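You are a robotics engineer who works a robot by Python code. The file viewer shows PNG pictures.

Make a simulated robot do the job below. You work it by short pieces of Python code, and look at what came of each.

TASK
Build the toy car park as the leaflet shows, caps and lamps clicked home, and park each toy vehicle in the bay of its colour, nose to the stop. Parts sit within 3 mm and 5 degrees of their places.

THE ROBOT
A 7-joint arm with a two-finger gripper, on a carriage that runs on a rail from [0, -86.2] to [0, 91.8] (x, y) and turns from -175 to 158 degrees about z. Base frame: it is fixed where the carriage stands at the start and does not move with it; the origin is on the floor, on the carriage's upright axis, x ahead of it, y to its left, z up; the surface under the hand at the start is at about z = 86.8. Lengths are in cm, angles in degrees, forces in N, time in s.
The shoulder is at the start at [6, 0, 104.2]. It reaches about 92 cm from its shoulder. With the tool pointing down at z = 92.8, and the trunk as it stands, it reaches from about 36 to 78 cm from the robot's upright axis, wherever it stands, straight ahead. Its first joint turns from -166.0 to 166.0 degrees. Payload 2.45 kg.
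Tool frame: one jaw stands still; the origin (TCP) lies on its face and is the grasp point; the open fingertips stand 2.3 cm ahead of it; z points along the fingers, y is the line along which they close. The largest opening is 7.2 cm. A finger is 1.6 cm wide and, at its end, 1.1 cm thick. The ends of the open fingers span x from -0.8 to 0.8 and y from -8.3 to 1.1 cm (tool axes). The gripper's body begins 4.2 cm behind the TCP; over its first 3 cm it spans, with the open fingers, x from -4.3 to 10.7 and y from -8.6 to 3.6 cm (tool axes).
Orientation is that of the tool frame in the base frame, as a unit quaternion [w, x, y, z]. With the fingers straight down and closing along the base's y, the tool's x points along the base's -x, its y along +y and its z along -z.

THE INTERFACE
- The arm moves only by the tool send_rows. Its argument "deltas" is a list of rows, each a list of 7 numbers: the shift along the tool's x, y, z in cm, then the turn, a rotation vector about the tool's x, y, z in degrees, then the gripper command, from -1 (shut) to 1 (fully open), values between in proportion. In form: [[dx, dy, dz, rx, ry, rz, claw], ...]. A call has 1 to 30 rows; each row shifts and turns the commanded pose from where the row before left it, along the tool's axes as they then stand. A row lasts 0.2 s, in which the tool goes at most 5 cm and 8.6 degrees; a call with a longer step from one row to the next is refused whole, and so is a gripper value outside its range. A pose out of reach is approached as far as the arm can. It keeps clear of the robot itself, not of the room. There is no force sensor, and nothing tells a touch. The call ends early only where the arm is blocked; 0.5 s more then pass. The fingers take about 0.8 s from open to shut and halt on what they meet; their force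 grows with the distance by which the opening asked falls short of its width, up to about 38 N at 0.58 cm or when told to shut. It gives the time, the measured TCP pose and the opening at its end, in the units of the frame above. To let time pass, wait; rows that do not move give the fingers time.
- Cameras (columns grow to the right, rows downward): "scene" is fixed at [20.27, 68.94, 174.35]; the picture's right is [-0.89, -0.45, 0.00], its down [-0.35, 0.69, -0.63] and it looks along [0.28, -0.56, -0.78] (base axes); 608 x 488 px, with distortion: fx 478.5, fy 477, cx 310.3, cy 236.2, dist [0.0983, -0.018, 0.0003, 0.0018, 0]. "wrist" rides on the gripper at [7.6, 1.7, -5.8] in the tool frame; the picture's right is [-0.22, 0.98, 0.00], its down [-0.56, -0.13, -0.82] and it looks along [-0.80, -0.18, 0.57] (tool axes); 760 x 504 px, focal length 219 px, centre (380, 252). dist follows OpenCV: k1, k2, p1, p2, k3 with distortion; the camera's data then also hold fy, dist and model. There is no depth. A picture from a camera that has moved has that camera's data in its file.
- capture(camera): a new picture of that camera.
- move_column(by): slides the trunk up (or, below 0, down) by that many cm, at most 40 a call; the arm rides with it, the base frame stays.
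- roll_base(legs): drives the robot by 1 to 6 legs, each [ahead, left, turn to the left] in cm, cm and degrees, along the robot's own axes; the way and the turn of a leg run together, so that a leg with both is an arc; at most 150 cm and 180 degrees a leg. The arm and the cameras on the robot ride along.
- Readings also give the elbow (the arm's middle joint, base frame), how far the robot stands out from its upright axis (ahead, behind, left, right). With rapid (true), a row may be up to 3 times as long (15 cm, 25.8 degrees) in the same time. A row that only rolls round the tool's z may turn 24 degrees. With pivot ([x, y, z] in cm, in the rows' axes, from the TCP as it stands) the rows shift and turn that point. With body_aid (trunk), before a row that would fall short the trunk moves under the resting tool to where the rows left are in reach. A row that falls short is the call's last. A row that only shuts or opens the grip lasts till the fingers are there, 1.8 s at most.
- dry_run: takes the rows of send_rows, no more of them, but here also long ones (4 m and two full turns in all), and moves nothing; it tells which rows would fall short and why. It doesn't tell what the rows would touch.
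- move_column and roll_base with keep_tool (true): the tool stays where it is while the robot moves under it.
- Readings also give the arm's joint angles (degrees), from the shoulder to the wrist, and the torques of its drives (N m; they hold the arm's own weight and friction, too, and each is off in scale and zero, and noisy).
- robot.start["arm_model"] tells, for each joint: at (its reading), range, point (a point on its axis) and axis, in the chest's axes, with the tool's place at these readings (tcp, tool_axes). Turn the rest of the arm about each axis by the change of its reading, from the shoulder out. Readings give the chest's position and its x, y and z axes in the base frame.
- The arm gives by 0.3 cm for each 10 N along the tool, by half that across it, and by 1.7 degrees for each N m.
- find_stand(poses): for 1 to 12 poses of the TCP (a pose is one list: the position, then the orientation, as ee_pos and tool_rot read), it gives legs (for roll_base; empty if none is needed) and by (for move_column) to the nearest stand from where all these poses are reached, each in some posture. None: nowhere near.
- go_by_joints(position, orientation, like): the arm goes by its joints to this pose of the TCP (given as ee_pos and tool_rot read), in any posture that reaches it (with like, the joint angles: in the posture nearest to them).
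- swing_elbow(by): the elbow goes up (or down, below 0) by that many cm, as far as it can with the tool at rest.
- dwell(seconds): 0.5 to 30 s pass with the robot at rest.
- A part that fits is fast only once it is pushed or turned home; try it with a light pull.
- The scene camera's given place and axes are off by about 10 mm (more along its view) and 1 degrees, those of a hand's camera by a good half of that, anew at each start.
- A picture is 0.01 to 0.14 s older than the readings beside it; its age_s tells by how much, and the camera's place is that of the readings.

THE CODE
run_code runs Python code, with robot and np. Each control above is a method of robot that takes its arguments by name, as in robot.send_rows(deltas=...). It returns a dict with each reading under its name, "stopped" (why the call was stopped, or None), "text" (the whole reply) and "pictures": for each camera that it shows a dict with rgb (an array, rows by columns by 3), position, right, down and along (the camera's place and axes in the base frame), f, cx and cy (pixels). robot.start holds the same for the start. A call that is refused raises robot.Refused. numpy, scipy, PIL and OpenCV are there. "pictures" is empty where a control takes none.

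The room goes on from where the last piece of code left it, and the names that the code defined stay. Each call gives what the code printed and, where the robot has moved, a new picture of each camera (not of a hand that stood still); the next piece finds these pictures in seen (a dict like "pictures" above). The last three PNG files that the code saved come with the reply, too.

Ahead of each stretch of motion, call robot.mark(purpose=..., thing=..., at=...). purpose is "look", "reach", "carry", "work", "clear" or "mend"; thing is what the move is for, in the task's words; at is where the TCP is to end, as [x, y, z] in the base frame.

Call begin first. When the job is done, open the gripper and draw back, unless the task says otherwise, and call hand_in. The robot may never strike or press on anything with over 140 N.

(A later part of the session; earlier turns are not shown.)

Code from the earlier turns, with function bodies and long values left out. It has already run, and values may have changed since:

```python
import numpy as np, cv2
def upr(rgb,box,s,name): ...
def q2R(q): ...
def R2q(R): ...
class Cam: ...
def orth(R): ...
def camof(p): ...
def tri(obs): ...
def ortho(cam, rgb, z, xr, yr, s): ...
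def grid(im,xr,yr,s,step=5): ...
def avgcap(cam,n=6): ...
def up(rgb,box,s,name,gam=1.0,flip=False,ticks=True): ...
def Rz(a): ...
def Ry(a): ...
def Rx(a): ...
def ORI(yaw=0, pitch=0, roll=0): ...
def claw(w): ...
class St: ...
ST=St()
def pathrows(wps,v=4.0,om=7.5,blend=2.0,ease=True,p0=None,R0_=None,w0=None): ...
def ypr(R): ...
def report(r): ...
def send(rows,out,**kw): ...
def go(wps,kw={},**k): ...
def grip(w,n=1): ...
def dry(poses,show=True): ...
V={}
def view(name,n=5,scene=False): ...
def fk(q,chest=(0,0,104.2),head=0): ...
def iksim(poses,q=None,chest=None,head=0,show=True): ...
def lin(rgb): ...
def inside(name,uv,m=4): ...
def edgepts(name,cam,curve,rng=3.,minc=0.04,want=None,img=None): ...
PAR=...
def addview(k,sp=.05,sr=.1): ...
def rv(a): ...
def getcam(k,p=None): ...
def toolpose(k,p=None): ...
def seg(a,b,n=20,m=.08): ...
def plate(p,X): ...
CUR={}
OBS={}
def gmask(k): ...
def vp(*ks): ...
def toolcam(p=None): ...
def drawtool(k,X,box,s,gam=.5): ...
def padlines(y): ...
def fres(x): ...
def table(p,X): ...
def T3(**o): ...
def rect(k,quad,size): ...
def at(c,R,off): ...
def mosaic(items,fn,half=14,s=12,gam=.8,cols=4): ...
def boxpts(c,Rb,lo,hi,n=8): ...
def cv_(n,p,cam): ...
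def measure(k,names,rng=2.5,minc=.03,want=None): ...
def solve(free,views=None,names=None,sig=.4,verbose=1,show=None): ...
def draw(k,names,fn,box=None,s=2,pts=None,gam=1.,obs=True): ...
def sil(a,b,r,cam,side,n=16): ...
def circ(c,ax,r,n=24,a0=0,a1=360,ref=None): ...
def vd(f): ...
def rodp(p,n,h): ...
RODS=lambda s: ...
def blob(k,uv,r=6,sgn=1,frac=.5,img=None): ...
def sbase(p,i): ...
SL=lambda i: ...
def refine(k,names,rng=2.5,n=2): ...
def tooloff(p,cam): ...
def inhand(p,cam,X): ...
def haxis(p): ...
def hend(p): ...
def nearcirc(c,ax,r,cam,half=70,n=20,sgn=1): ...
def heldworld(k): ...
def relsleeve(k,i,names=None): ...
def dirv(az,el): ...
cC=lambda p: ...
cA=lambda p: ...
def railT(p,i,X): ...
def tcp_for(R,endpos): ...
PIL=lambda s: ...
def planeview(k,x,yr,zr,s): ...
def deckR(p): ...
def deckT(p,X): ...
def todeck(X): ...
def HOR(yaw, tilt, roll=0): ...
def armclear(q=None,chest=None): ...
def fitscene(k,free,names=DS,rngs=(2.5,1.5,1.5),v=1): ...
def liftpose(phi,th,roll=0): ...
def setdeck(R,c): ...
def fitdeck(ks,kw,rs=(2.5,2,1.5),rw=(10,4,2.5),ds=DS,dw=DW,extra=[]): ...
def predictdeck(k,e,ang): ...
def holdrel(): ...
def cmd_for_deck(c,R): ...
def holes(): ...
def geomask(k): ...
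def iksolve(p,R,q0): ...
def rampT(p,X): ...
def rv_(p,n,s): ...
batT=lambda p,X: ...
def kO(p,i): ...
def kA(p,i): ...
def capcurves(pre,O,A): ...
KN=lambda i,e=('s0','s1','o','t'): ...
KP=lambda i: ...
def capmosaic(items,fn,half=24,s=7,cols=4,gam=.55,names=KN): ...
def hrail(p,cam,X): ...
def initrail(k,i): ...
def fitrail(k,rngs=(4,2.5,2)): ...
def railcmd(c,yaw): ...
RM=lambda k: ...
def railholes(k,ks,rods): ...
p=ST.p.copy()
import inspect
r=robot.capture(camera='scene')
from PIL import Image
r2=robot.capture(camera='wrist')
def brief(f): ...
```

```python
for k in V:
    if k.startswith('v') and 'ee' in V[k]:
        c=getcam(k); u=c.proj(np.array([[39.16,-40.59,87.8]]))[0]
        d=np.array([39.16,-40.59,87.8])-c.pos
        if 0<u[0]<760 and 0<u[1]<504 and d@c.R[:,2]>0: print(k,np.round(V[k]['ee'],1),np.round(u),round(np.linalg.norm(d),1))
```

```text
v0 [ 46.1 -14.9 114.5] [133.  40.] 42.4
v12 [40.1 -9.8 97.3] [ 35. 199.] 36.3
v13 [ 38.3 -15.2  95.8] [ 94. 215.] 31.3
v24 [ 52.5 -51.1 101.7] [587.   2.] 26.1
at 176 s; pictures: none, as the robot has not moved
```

```python
for k in ['v13','v24','v12']:
    c=getcam(k); u=c.proj(np.array([[40.5,-38.5,87.8]]))[0]; print(k,u)
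draw('v13',KN(2),'a.png',box=(20,130,180,290),s=6,gam=0.6,obs=False)
draw('S0',KN(2),'b.png',box=(340,80,460,180),s=8,gam=0.7,obs=False)
for k in V:
    if k[0] in 'vg' and 'ee' in V[k]:
        c=getcam(k); X=np.array([39.16,-40.59,87.8]); u=c.proj(X[None])[0]
        d=X-c.pos
        if 0<u[0]<760 and 0<u[1]<504: print(k,np.round(V[k]['ee'],1),np.round(u),round(np.linalg.norm(d),1))
```

```text
v13 [130.31 221.53]
v24 [549.92  37.09]
v12 [ 72.86 205.65]
v0 [ 46.1 -14.9 114.5] [133.  40.] 42.4
v12 [40.1 -9.8 97.3] [ 35. 199.] 36.3
v13 [ 38.3 -15.2  95.8] [ 94. 215.] 31.3
g4 [ 38.5 -15.7  92.8] [ 66. 241.] 29.8
v22 [ 52.6  -6.8 101.5] [338. 361.] 30.4
v23 [ 52.5 -13.8 101.8] [355. 394.] 25.0
v24 [ 52.5 -51.1 101.7] [587.   2.] 26.1
v25 [ 80.  -44.3  95.7] [561. 312.] 34.5
g7 [ 82.1 -45.9  91.4] [539. 276.] 35.7
v26 [ 34.8  -7.4 102. ] [331. 415.] 28.6
v27 [ 35.2  -7.2 101.3] [326. 409.] 28.6
v28 [ 38.1 -11.3 101.9] [298. 452.] 25.5
v29 [ 60.3 -13.1  93.8] [314. 260.] 26.3
v30 [ 60.7 -12.4  88.3] [359. 243.] 26.1
v31 [ 63.  -12.6  87.8] [357. 227.] 27.6
v32 [ 63.4 -12.5  91.7] [363. 222.] 28.1
v33 [ 63.5 -12.6  92.8] [369. 218.] 28.2
v34 [33.   7.  97.1] [390. 467.] 41.9
v35 [32.8  7.  95.8] [399. 465.] 41.9
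v36 [33.   7.  94.7] [409. 467.] 41.8
at 176 s; pictures: a.png, b.png
```

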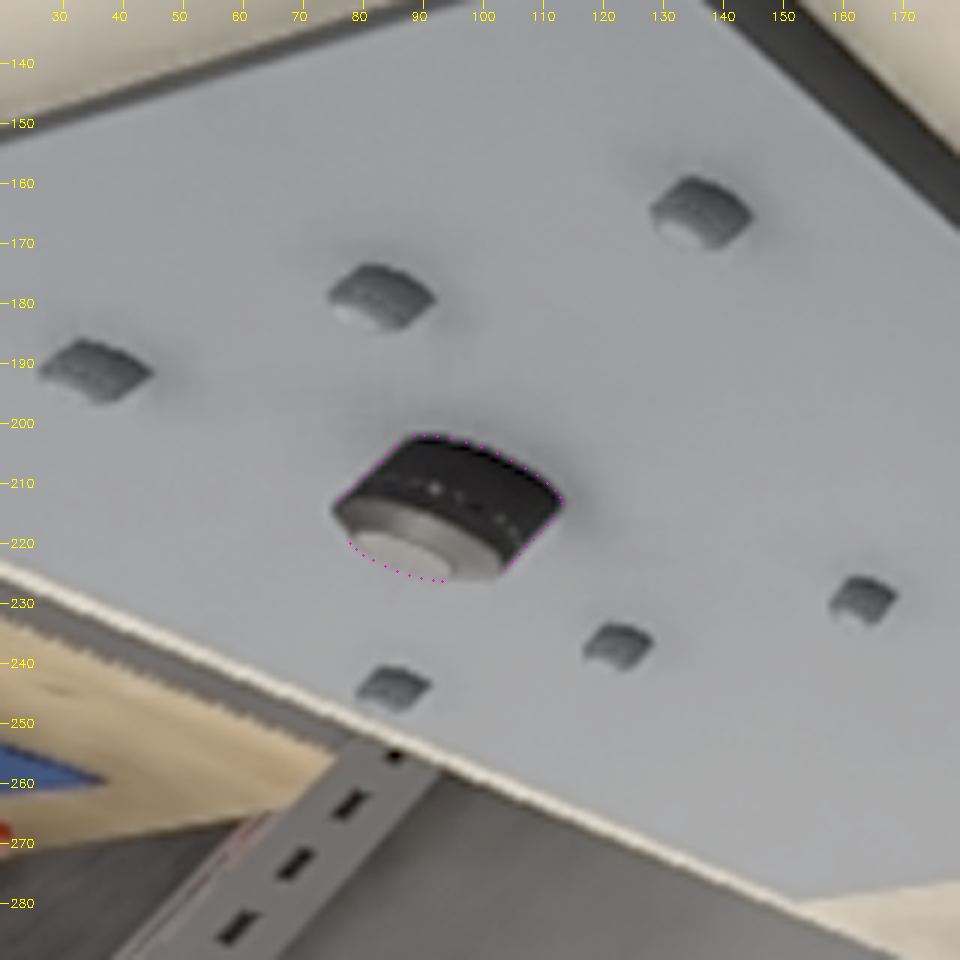

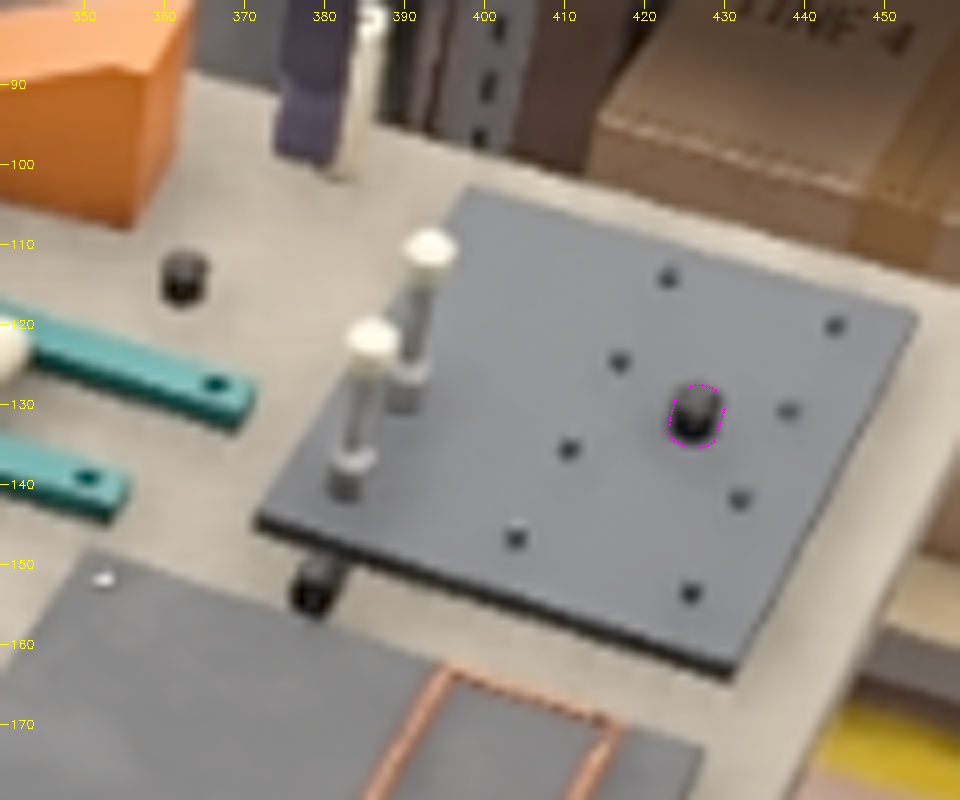

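```python
bo=np.array([.15,0,.05])
pre=np.array([39.16,-39.34,92.6])+bo
iksim([((36,-12,100.7),ORI(55)),(pre+[0,0,3],ORI(0)),(pre,ORI(0))])
robot.mark(purpose='reach',thing='cap',at=[39.16,-39.79,89.63])
r=go([((36,-12,100.7),ORI(55),2.6),(pre+[0,1.5,3.5],ORI(2),2.6),(pre,ORI(0),2.6)])
view('v45',scene=True); V['S13']=dict(rgb=V['v45']['scene'])
print(V['v45']['ee'],V['v45']['cp'],V['v45']['q'],V['v45']['w'])
addview('v45',.15,.15); geomask('v45')
draw('v45',KN(2)+['tn','tr','pr','pn','pf'],'a.png',s=2,obs=False,gam=.8)
```

```text
[ 36.  -12.  100.7] [55. -0.  0.] q [-76.  23. -44. 123.  11.  49. -51.] elb [ 13. -20. 141.] err 0.0 
[ 39.31 -39.34  95.65] [ 0. -0.  0.] q [-40.  27. -53. 137.  32.  38. -56.] elb [ 24. -27. 139.] err 0.0 
[ 39.31 -39.34  92.65] [ 0. -0.  0.] q [-35.  30. -46. 138.  41.  33. -61.] elb [ 26. -27. 138.] err 0.0 
t 179.2 ee [ 39.15 -39.19  92.61] err [-0.16  0.15 -0.04] rerr [-0.11 -0.11  0.  ] w 2.57 stop None
   q [-34.6, 29.9, -45.9, 138.6, 40.6, 32.7, -60.7] tq [0.05, -14.21, -3.47, -3.35, 0.07, -0.24, -0.09] chest [-0.0, -37.66, 104.31]
[ 39.15 -39.19  92.61] [ 39.31 -39.34  92.65] [-34.6, 29.9, -45.9, 138.6, 40.6, 32.7, -60.7] 2.57
at 179 s; pictures: scene, wrist, a.png
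```

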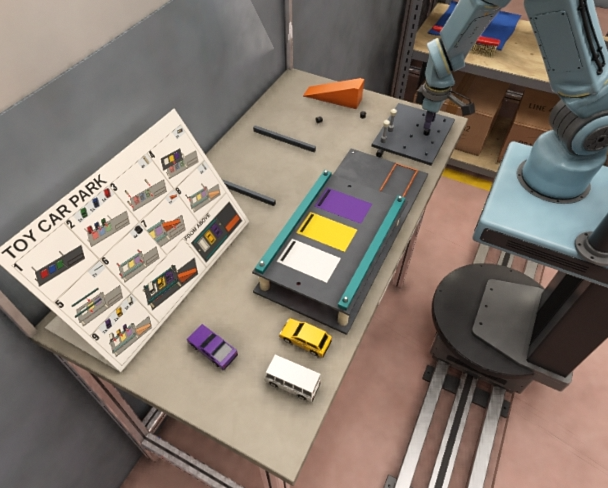

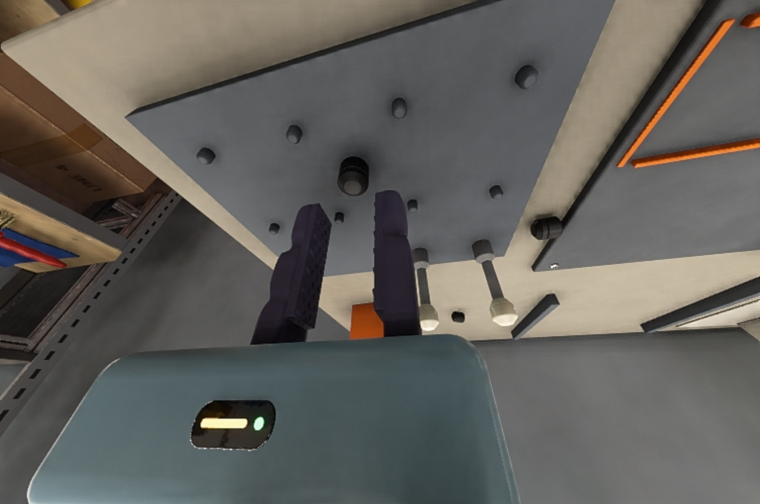

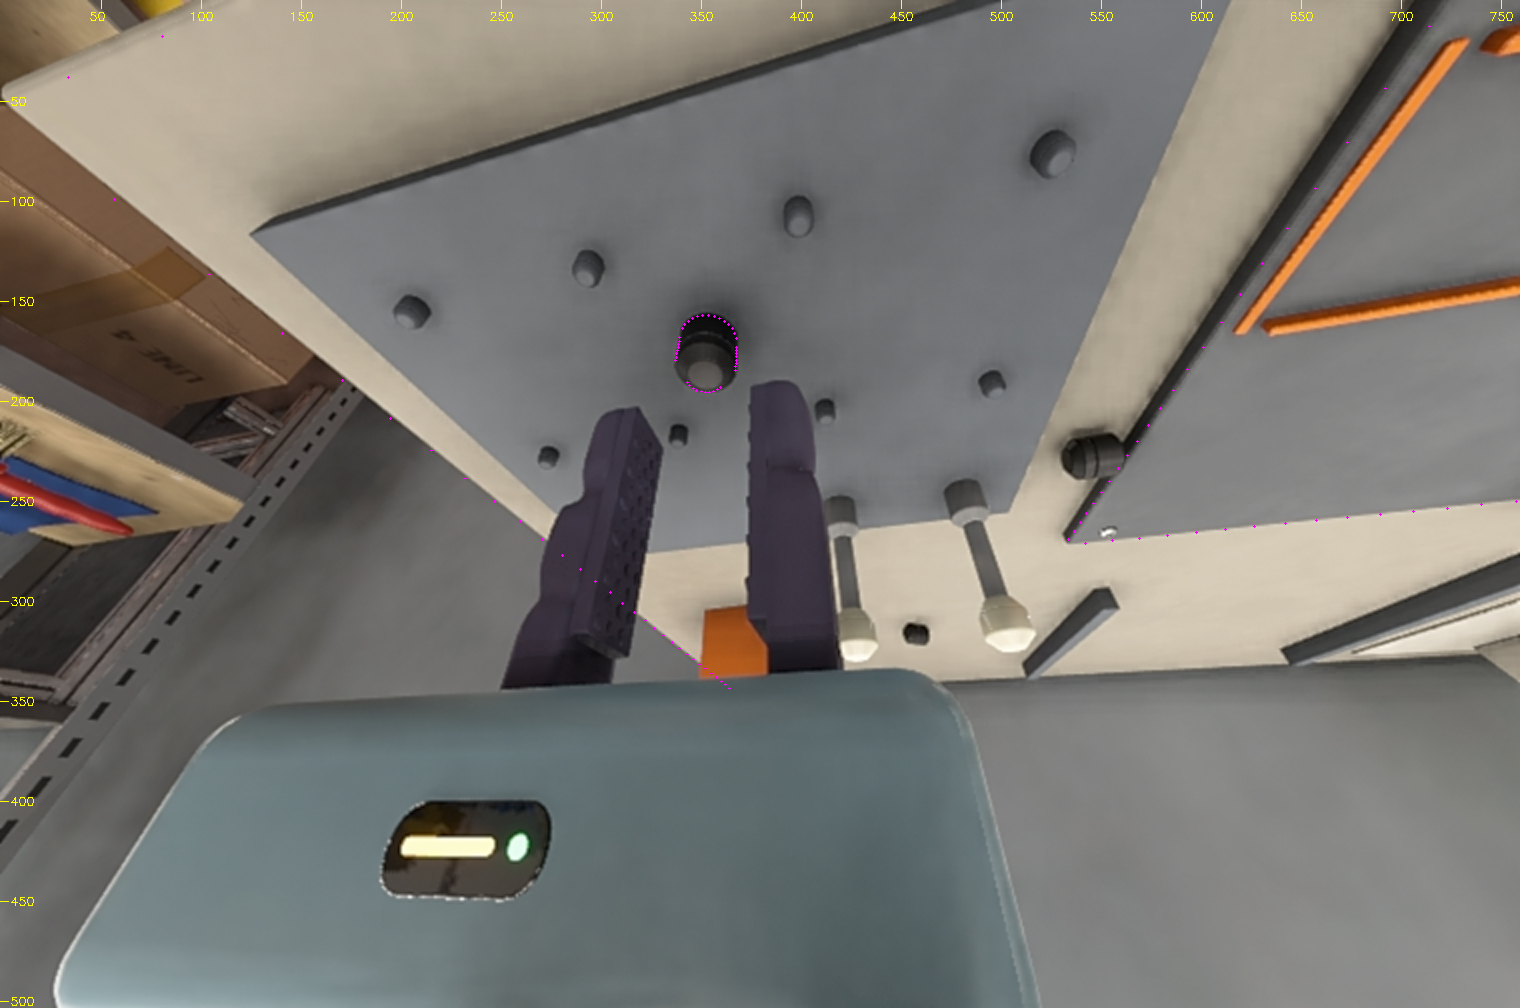

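```python
k='v45'
print(refine(k,['tr','pr','pf','prb','batn','batr']+KN(4,('s0','s1','t'))))
for _ in range(2):
    measure(k,KN(2),rng=2.0)
    solve(KP(2)[:2]+['k2z'],names=KN(2),verbose=1)
tp,tR=toolpose(k)
print('cap in tool',(kO(PAR,2)-tp)@tR, 'tp',tp)
draw(k,KN(2)+KN(4),'a.png',box=(320,140,580,260),s=6,gam=.6)
draw(k,[],'b.png',box=(400,220,530,340),s=9,gam=.8)
```

```text
v45_0=0.02(0.03) v45_1=-0.19(0.03) v45_2=0.06(0.02) v45_3=0.05(0.06) v45_4=0.08(0.04) v45_5=0.10(0.05)
v45 TCP [ 39.19 -39.35  92.63] -cmd [-0.12 -0.01 -0.02] rot [-0.12 -0.08  0.17]
(array([ 39.19, -39.35,  92.63]), array([[-1., -0.,  0.],
       [-0.,  1., -0.],
       [-0., -0., -1.]]))
k2x=39.19(0.01) k2y=-40.69(0.02) k2z=87.02(0.02)
k2x=39.20(0.01) k2y=-40.74(0.01) k2z=86.98(0.01)
cap in tool [ 0.01 -1.38  5.65] tp [ 39.19 -39.35  92.63]
at 179 s; pictures: a.png, b.png
```

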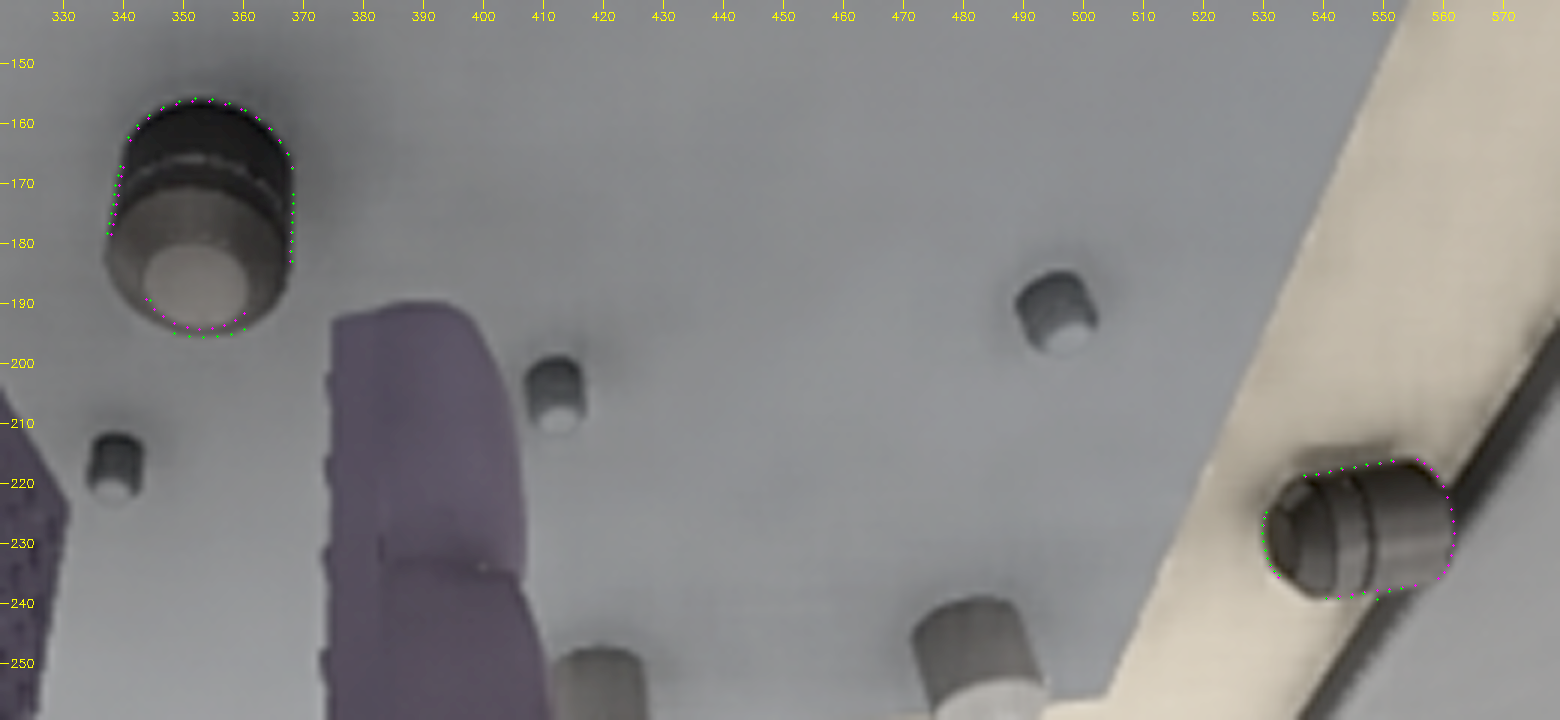

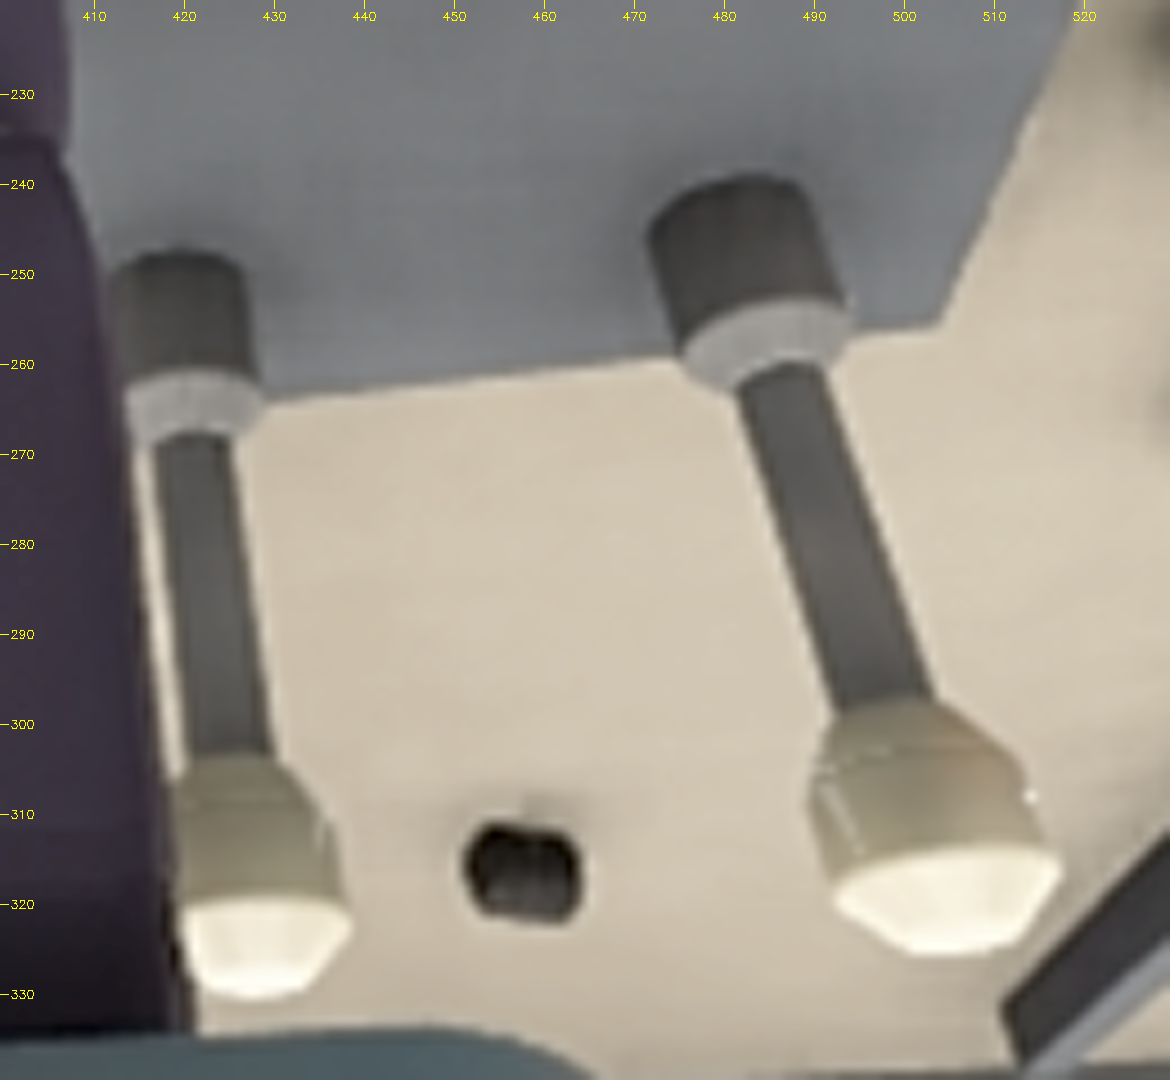

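```python
k='v45'
for key in list(OBS):
    if key==(k,'k2t'): OBS.pop(key)
print([key for key in OBS if key[1].startswith('k2')])
PAR['kt']=0.45
for _ in range(3):
    measure(k,KN(2,('s0','s1','o','T')),rng=1.8)
    solve(KP(2)[:3]+['kL','kt','kr'],names=KN(2,('s0','s1','o','t','T')),views=[k,'v13','v12'],verbose=1)
tp,tR=toolpose(k)
print('cap in tool',(kO(PAR,2)-tp)@tR, 'tp',tp)
draw(k,KN(2,('s0','s1','o','T','c')),'a.png',box=(325,145,385,205),s=14,gam=.55)
```

```text
[('v0', 'k2s0'), ('v0', 'k2s1'), ('v0', 'k2o'), ('v0', 'k2c'), ('v12', 'k2s0'), ('v12', 'k2s1'), ('v12', 'k2o'), ('v12', 'k2c'), ('v13', 'k2s0'), ('v13', 'k2s1'), ('v13', 'k2o'), ('v13', 'k2c'), ('v45', 'k2o'), ('v45', 'k2s0'), ('v45', 'k2s1')]
k2x=39.22(0.01) k2y=-40.76(0.01) k2z=86.98(0.01) kL=1.57(0.02) kt=0.46(0.01) kr=0.84(0.00)
k2x=39.22(0.01) k2y=-40.76(0.01) k2z=86.98(0.01) kL=1.57(0.02) kt=0.46(0.01) kr=0.84(0.00)
k2x=39.22(0.01) k2y=-40.76(0.01) k2z=86.98(0.01) kL=1.57(0.02) kt=0.46(0.01) kr=0.84(0.00)
cap in tool [-0.02 -1.4   5.65] tp [ 39.19 -39.35  92.63]
at 179 s; pictures: a.png
```

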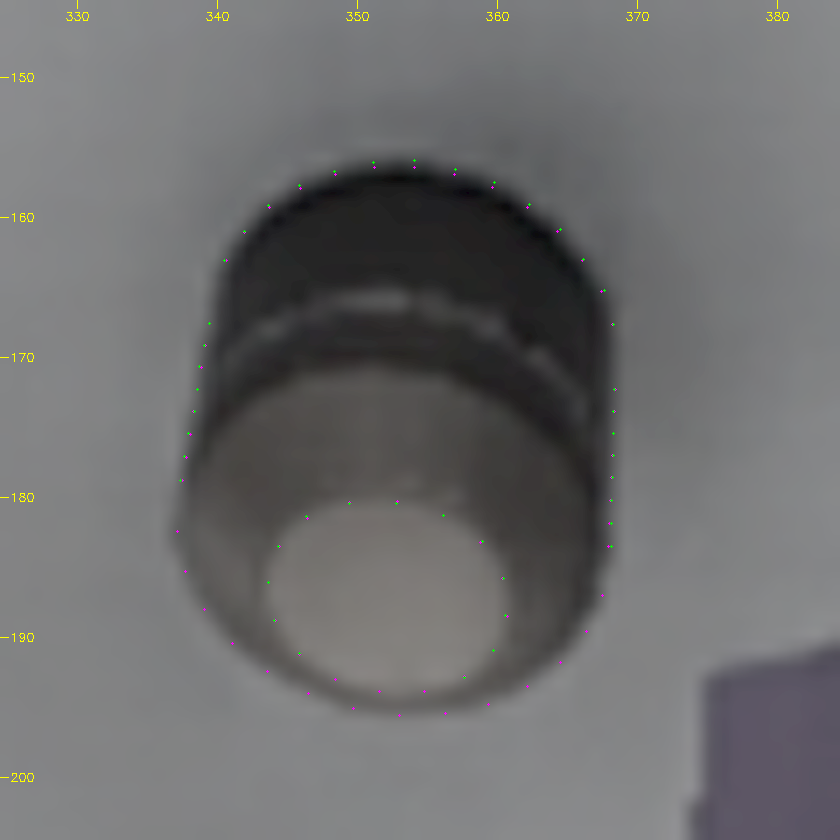

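```python
p0=ST.p.copy(); R=ORI(0)
tgt=p0+R@np.array([-0.02,-0.56,3.05])
r=go([(p0+R@np.array([-0.02,-0.2,2.6]),R,2.6,2.0),(tgt,R,2.3,0.5)])
r=grip(0.9)
view('g10'); addview('g10',.15,.15); geomask('g10')
print(V['g10']['ee'],V['g10']['w'])
draw('g10',KN(2,('s0','s1','o','T','c')),'a.png',box=(310,160,420,270),s=8,gam=.55,obs=False)
```

```text
t 180.6 ee [ 39.07 -39.74  89.44] err [-0.26  0.16 -0.16] rerr [0.34 0.23 0.11] w 2.32 stop None
   q [-26.8, 33.1, -37.9, 139.4, 50.1, 27.6, -68.0] tq [-0.28, -15.48, -3.44, -2.82, -0.05, -0.18, 0.02] chest [-0.0, -37.66, 104.31]
t 181.3 ee [ 39.06 -39.72  89.45] err [-0.27  0.18 -0.15] rerr [-0.23  0.    0.  ] w 1.55 stop None
   q [-27.2, 33.1, -38.0, 139.6, 50.4, 27.0, -67.8] tq [-0.25, -15.11, -3.19, -3.01, -0.03, -0.11, -0.01] chest [0.01, -37.66, 104.3]
[ 39.06 -39.72  89.45] 1.55
at 181 s; pictures: scene, wrist, a.png
```

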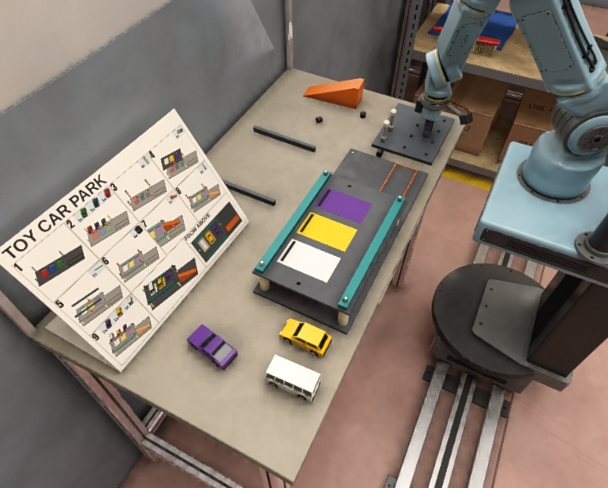

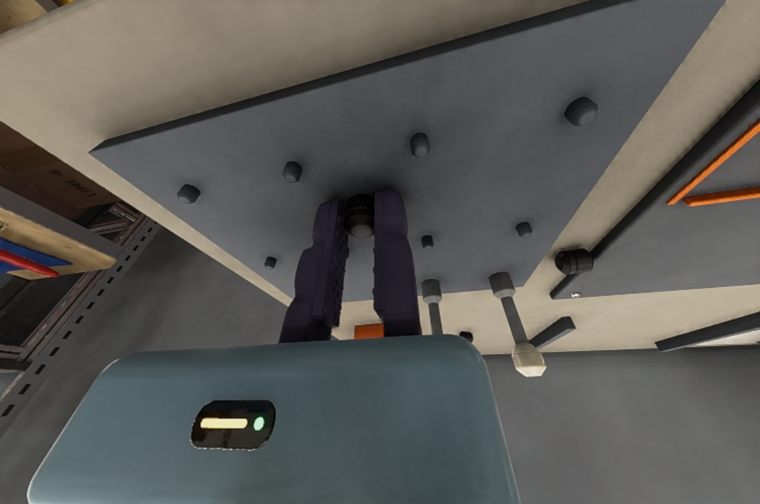

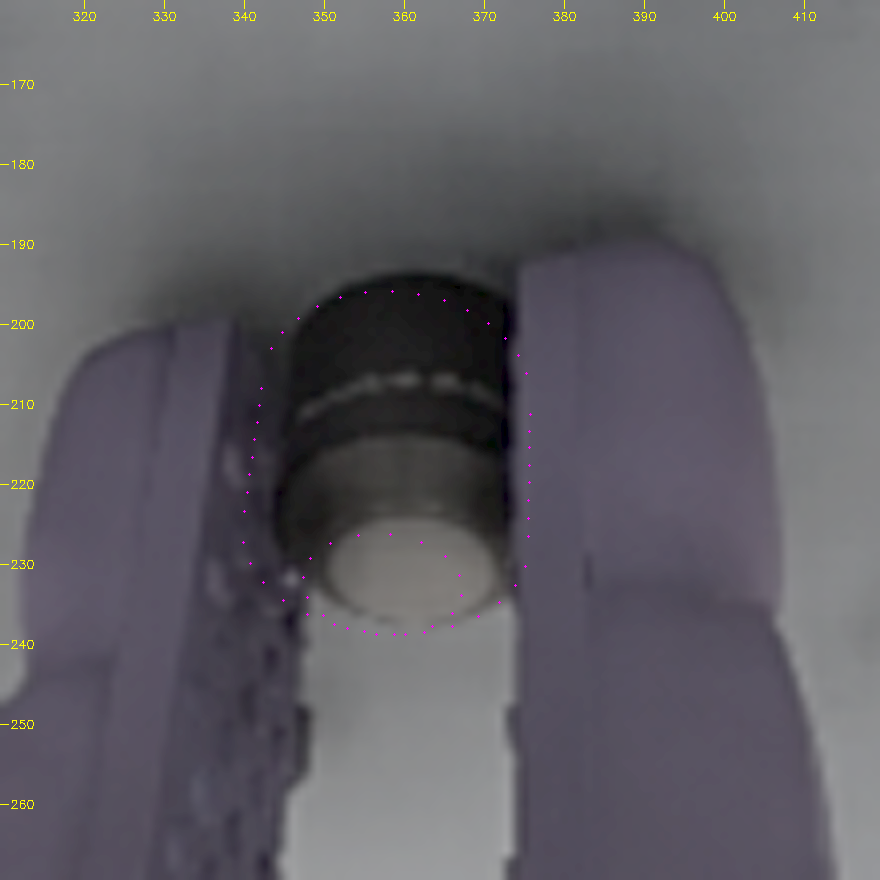

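```python
k='g10'
tp,tR=refine(k,['tr','pr','pf','prb','batn']+KN(4,('s0','s1','t')))
# in-hand cap model
for n,v in dict(u0=0.,u1=-0.78,u2=2.5,ua=0.,ub=0.,up_=0.).items(): PAR[n]=v
def uO(p): return np.array([p['u0'],p['u1'],p['u2']])
def uA(p):
    # axis (open end -> top) in tool frame; ua: tilt about tool y (deg), ub: toward tool y
    a=np.radians(p['ua']); b=np.radians(p['ub'])
    return np.array([np.sin(a)*np.cos(b),np.sin(b),-np.cos(a)*np.cos(b)])
def uW(p,cam):
    O=inhand(p,cam,uO(p)[None])[0]; T=inhand(p,cam,(uO(p)+uA(p))[None])[0]
    return O,T-O
def _uo(p,cam):
    O,A=uW(p,cam); return nearcirc(O,A,p['kr'],cam,45,12)
def _uT(p,cam):
    O,A=uW(p,cam); return circ(O+A*p['kL'],A,p['kt'],16)
def _uc(p,cam):
    O,A=uW(p,cam); return nearcirc(O+A*p['kc'],A,p['kr2'],cam,45,12)
def _ug(p,cam):
    O,A=uW(p,cam); return nearcirc(O+A*p['kg'],A,p['kr'],cam,45,12)
PAR['kr2']=0.8;PAR['kg']=0.9
CUR['uo']=vd(_uo);CUR['uT']=vd(_uT);CUR['uc']=vd(_uc)
print('k2 in tool',(kO(PAR,2)-tp)@tR)
PAR['u0'],PAR['u1'],PAR['u2']=(kO(PAR,2)-tp)@tR
V[k]['mask0']=V[k]['mask'].copy()
def nomask(k): V[k]['mask']=np.zeros_like(V[k]['mask'])
print(V[k]['mask'].dtype,V[k]['mask'][420,300],V[k]['mask'][10,10])
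draw(k,['uo','uT','uc'],'a.png',box=(330,180,390,245),s=14,gam=.55,obs=False)
```

```text
g10_0=-0.02(0.03) g10_1=-0.17(0.04) g10_2=0.13(0.01) g10_3=0.13(0.06) g10_4=0.22(0.04) g10_5=-0.10(0.08)
g10 TCP [ 38.95 -39.93  89.61] -cmd [-0.38 -0.03  0.01] rot [-0.15  0.07  0.03]
k2 in tool [-0.27 -0.83  2.63]
uint8 1 0
at 181 s; pictures: a.png
```

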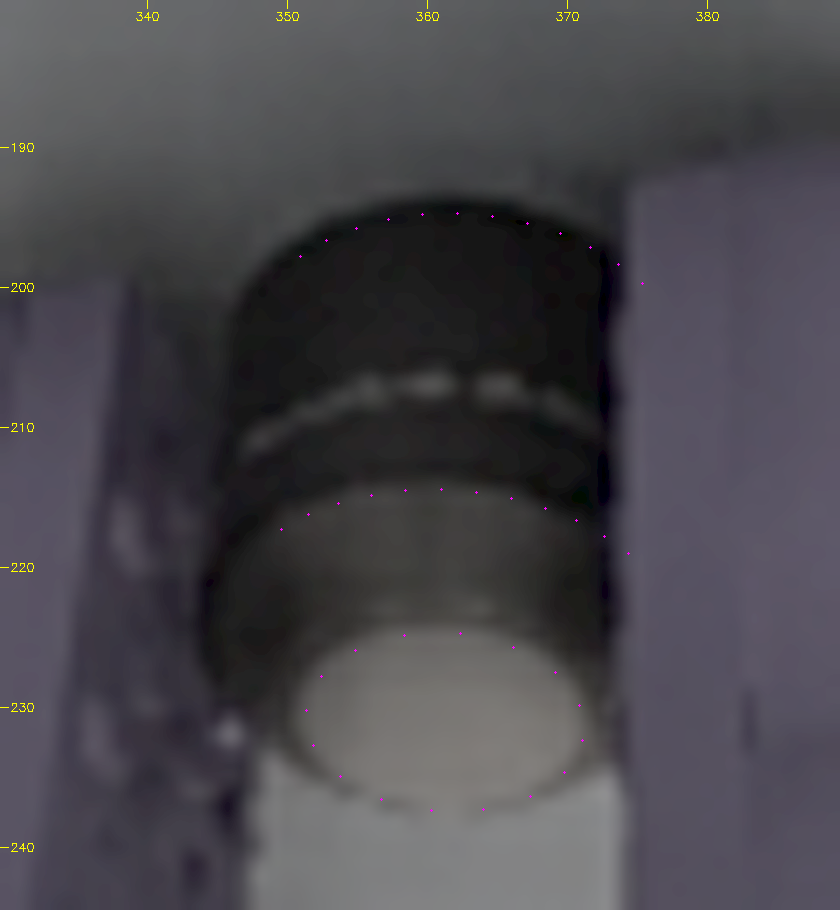

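```python
c=getcam('v45')
for nm,uv in dict(nr=(125,116),fl=(503.5,255.5),a=(400,29),b=(600,23),c_=(330,274),d=(250,232)).items():
    print(nm,c.onz(np.array([uv],float),87.0))
for uv in [(205,158),(294,136),(398.5,111),(524,79),(273.5,230),(339,220),(412.5,208.5),(496.5,195)]:
    print(uv,c.onz(np.array([uv],float),87.6))
```

```text
nr [[ 34.06 -50.47  87.  ]]
fl [[ 50.82 -30.1   87.  ]]
a [[ 33.98 -37.31  87.  ]]
b [[ 35.39 -30.28  87.  ]]
c_ [[ 50.6  -47.11  87.  ]]
d [[ 42.79 -50.58  87.  ]]
(205, 158) [[ 36.44 -48.03  87.6 ]]
(294, 136) [[ 36.41 -42.85  87.6 ]]
(398.5, 111) [[ 36.42 -37.76  87.6 ]]
(524, 79) [[ 36.35 -32.7   87.6 ]]
(273.5, 230) [[ 42.39 -48.03  87.6 ]]
(339, 220) [[ 42.44 -42.88  87.6 ]]
(412.5, 208.5) [[ 42.46 -37.72  87.6 ]]
(496.5, 195) [[ 42.44 -32.53  87.6 ]]
at 181 s; pictures: none, as the robot has not moved
```

```python
PAR.update(y_x0=34.0,y_x1=50.7,y_y0=-50.5,y_y1=-30.15,y_z=87.0,y_a=0.0)
def trayP(p,x,y,z=None):
    c=np.array([42.3,-40.3]); a=np.radians(p['y_a']); d=np.array([x,y])-c
    return np.array([c[0]+d[0]*np.cos(a)-d[1]*np.sin(a),c[1]+d[0]*np.sin(a)+d[1]*np.cos(a),p['y_z'] if z is None else z])
CUR['yn']=lambda p: seg(trayP(p,p['y_x0'],p['y_y0']),trayP(p,p['y_x0'],p['y_y1']),30)
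CUR['ynb']=lambda p: seg(trayP(p,p['y_x0'],p['y_y0'],p['tz']),trayP(p,p['y_x0'],p['y_y1'],p['tz']),30)
CUR['yf']=lambda p: seg(trayP(p,p['y_x1'],p['y_y0']),trayP(p,p['y_x1'],p['y_y1']),30)
CUR['yr']=lambda p: seg(trayP(p,p['y_x0'],p['y_y0']),trayP(p,p['y_x1'],p['y_y0']),30)
CUR['yl']=lambda p: seg(trayP(p,p['y_x0'],p['y_y1']),trayP(p,p['y_x1'],p['y_y1']),30)
print([k for k in PAR if not k[0] in 'vgp' or len(k)<4][:200])
```

```text
['px', 'py', 'pz', 'hl', 'hw', 'pxf', 'pxn', 'pyl', 'pyr', 'tz', 'txn', 'tyl', 'tyr', 'tyaw', 'txf', 'we0', 'se0', 'we1', 'se1', 'we2', 'se2', 'we3', 'se3', 'we4', 'se4', 'we5', 'se5', 'wf', 'pth', 'rx', 'ry', 'rdx', 'rdy', 'rr', 'rh', 's1x', 's1y', 's2x', 's2y', 's3x', 's3y', 'sL', 'sro', 'sri', 'h0', 'h1', 'h2', 'ha', 'hb', 'hr', 'hp', 'c0', 'c1', 'c2', 'caz', 'cel', 'r1x', 'r1y', 'r1a', 'r2x', 'r2y', 'r2a', 'rH', 'rW', 'rE', 'rho', 'rt', 'd0', 'd1', 'd2', 'da', 'db', 'dc', 'dth', 'dxf', 'dxn', 'dyl', 'dyr', 'dbx', 'dby', 'l1x', 'l1y', 'l2x', 'l2y', 'dho', 'lho', 'mx', 'my', 'ma', 'mL', 'mW', 'mH', 'mF', 'mT', 'bx', 'by', 'bW', 'ba', 'kr', 'kc', 'kL', 'kt', 'k3x', 'k3y', 'k3z', 'k3a', 'k3e', 'k4x', 'k4y', 'k4z', 'k4a', 'k4e', 'k1x', 'k1y', 'k1z', 'k1a', 'k1e', 'k2x', 'k2y', 'k2z', 'k2a', 'k2e', 'q0', 'q1', 'q2', 'qa', 'qb', 'qc', 'u0', 'u1', 'u2', 'ua', 'ub', 'up_', 'kr2', 'kg', 'y_x0', 'y_x1', 'y_y0', 'y_y1', 'y_z', 'y_a']
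at 181 s; pictures: none, as the robot has not moved
```

```python
TR=['yn','ynb','yf','yr','yl']
# lamps: socket (r,h), post, head
PAR.update(L1x=48.45,L1y=-32.45,L2x=48.45,L2y=-37.6,Lsr=0.75,Lsh=1.4,Lpr=0.35,Lhr=0.8,Lh0=4.8,Lh1=5.8,Lh2=6.4,Ltr=0.4)
Z=np.array([0,0,1.])
def LB(p,i): return np.array([p['L%dx'%i],p['L%dy'%i],p['y_z']])
def mkL(i):
    for sd in (1,-1):
        t='1' if sd>0 else '0'
        CUR['L%ds%s'%(i,t)]=vd(lambda p,cam,sd=sd: sil(LB(p,i)+Z*.15,LB(p,i)+Z*(p['Lsh']-.15),p['Lsr'],cam,sd,8))
        CUR['L%dp%s'%(i,t)]=vd(lambda p,cam,sd=sd: sil(LB(p,i)+Z*(p['Lsh']+.7),LB(p,i)+Z*(p['Lh0']-.7),p['Lpr'],cam,sd,12))
        CUR['L%dh%s'%(i,t)]=vd(lambda p,cam,sd=sd: sil(LB(p,i)+Z*(p['Lh0']+.1),LB(p,i)+Z*(p['Lh1']-.1),p['Lhr'],cam,sd,6))
    CUR['L%db'%i]=vd(lambda p,cam: nearcirc(LB(p,i),Z,p['Lsr'],cam,60,10))
    CUR['L%dc'%i]=vd(lambda p,cam: nearcirc(LB(p,i)+Z*p['Lsh'],Z,p['Lsr'],cam,60,10))
    CUR['L%de'%i]=vd(lambda p,cam: nearcirc(LB(p,i)+Z*p['Lh1'],Z,p['Lhr'],cam,60,10))
    CUR['L%dt'%i]=vd(lambda p,cam: nearcirc(LB(p,i)+Z*p['Lh2'],Z,p['Ltr'],cam,50,8,sgn=-1))
mkL(1);mkL(2)
LN=lambda i,e=('s0','s1','p0','p1','h0','h1','b','c','e','t'): ['L%d%s'%(i,x) for x in e]
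for _ in range(2):
    for k in ['v45','g10','v13','v12']: measure(k,TR,rng=3)
    solve(['y_x0','y_x1','y_y0','y_y1','y_z','y_a'],names=TR,views=['v45','v13','v12'],verbose=1)
draw('v45',LN(1)+LN(2)+TR,'a.png',box=(400,220,530,340),s=9,gam=.8,obs=False)
draw('v13',LN(1)+LN(2)+TR,'b.png',box=(0,100,330,380),s=4,gam=.8,obs=False)
```

```text
y_x0=34.05(0.00) y_x1=50.98(0.02) y_y0=-50.61(0.02) y_y1=-30.05(0.01) y_z=86.96(0.01) y_a=0.14(0.05)
y_x0=34.05(0.00) y_x1=50.98(0.02) y_y0=-50.61(0.02) y_y1=-30.06(0.01) y_z=86.96(0.01) y_a=0.11(0.05)
at 181 s; pictures: a.png, b.png
```

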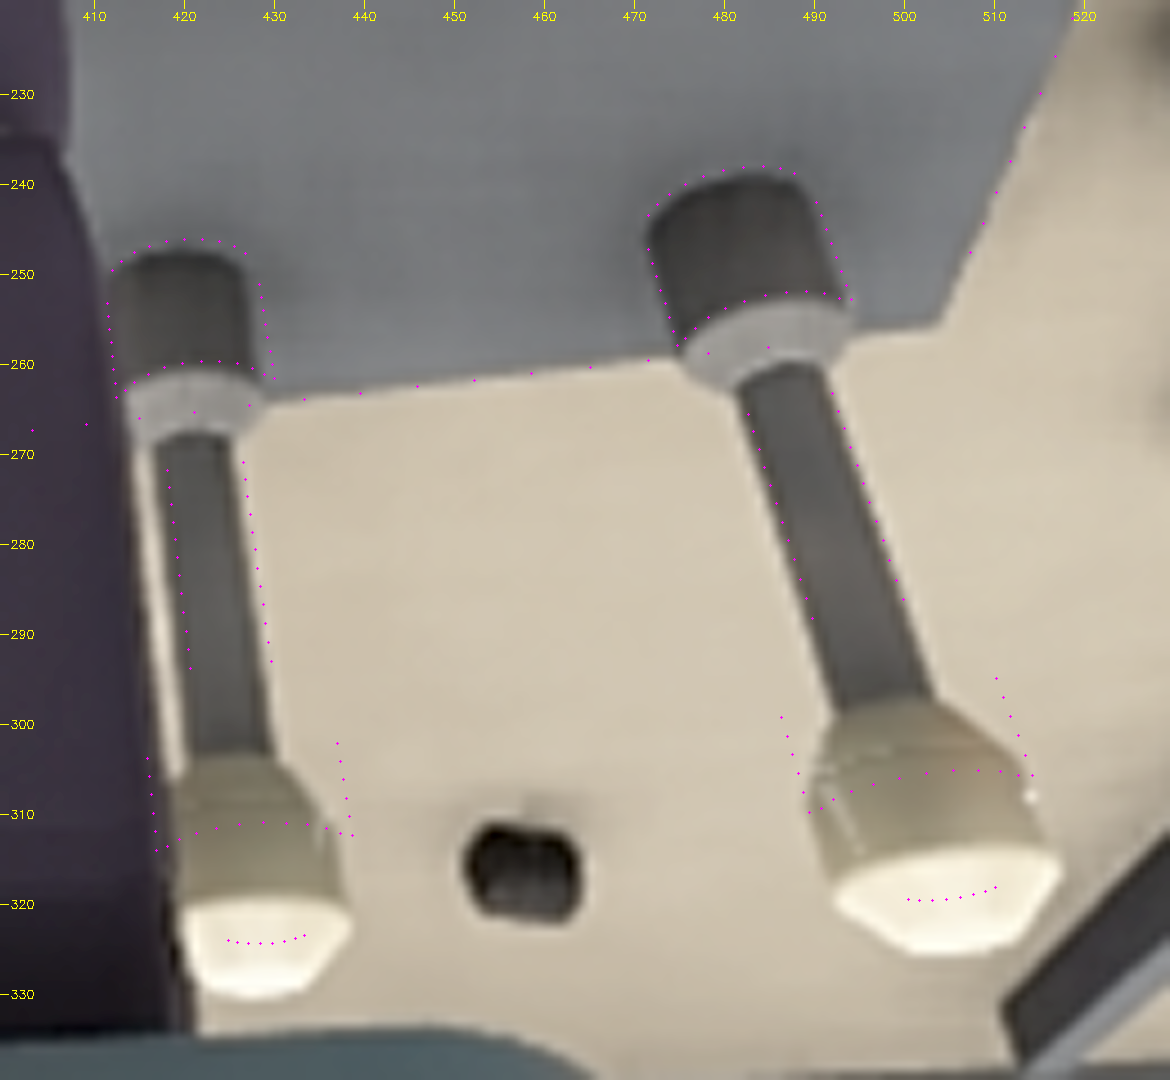

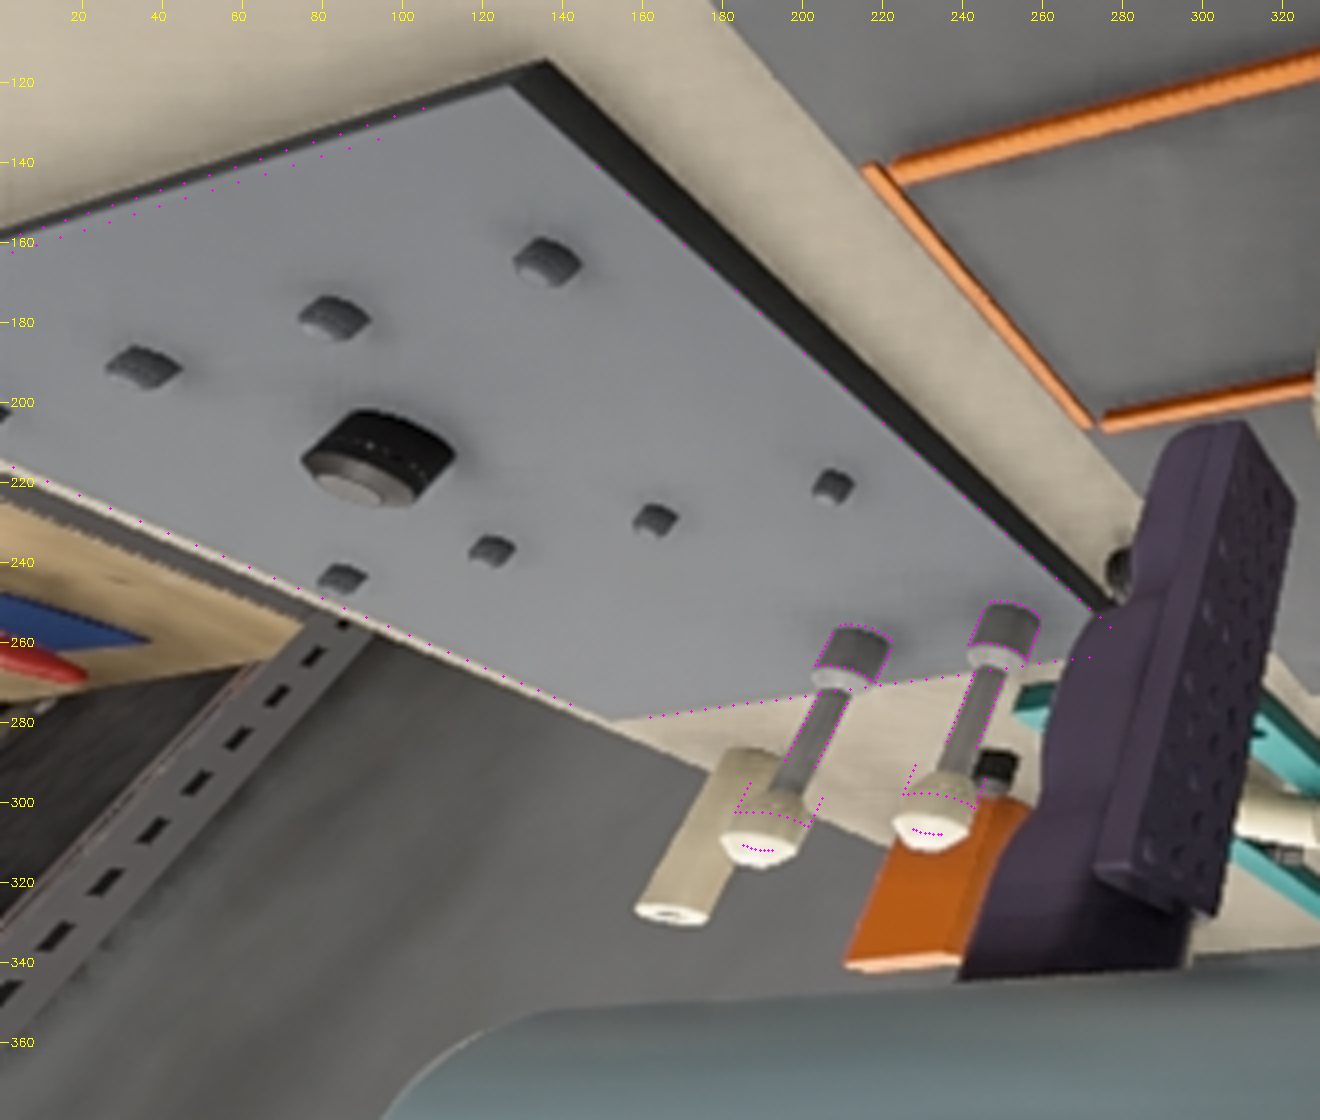

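```python
PAR.update(Lh0=5.6,Lh1=6.55,Lh2=7.0,Lhr=0.75,Lsr=0.72,Lsh=1.5,y_x0=33.9)
VS=['v45','g10','v13','v12']
vp6=lambda k:['%s_%d'%(k,i) for i in range(6)]
NM=TR+LN(1)+LN(2)
for it in range(3):
    for k in VS: measure(k,NM,rng=3 if it<2 else 2)
    for key in [('g10',n) for n in LN(2,('h0','h1','e','t'))]+[('v45','L2s0'),('v45','L2s1'),('v45','L2h0'),('v45','L2h1')]: OBS.pop(key,None)
    solve(['y_x0','y_x1','y_y0','y_y1','y_z','y_a','L1x','L1y','L2x','L2y','Lsr','Lsh','Lpr','Lhr','Lh1','Lh2']+KP(2)[:3]+vp6('v45')+vp6('g10'),views=VS,verbose=1 if it==2 else 0)
for k in ['v45','g10']:
    tp,tR=toolpose(k); print(k,tp,tp-V[k]['ee'],'k2 in tool',(kO(PAR,2)-tp)@tR)
draw('v45',NM,'a.png',box=(100,0,630,340),s=3,gam=.8,obs=False)
draw('v13',NM,'b.png',box=(0,100,330,380),s=4,gam=.8,obs=False)
draw('g10',NM,'c.png',box=(80,0,700,390),s=2.5,gam=.8,obs=False)
```

```text
y_x0=33.90(0.01) y_x1=50.94(0.02) y_y0=-50.56(0.02) y_y1=-30.03(0.01) y_z=86.99(0.01) y_a=0.12(0.04) L1x=48.51(0.01) L1y=-32.44(0.01) L2x=48.53(0.01) L2y=-37.69(0.01) Lsr=0.73(0.00) Lsh=1.41(0.01) Lpr=0.38(0.00) Lhr=0.80(0.00) Lh1=6.33(0.01) Lh2=6.77(0.01) k2x=39.22(0.01) k2y=-40.72(0.01) k2z=87.01(0.01) v45_0=0.06(0.01) v45_1=-0.15(0.02) v45_2=0.08(0.01) v45_3=0.02(0.03) v45_4=0.16(0.04) v45_5=0.08(0.04) g10_0=-0.02(0.01) g10_1=-0.08(0.02) g10_2=0.09(0.01) g10_3=0.01(0.03) g10_4=0.09(0.04) g10_5=-0.24(0.05)
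v45 [ 39.22 -39.32  92.63] [ 0.07 -0.13  0.02] k2 in tool [ 0.   -1.39  5.63]
g10 [ 38.95 -39.88  89.59] [-0.11 -0.16  0.14] k2 in tool [-0.26 -0.83  2.59]
at 181 s; pictures: a.png, b.png, c.png
```

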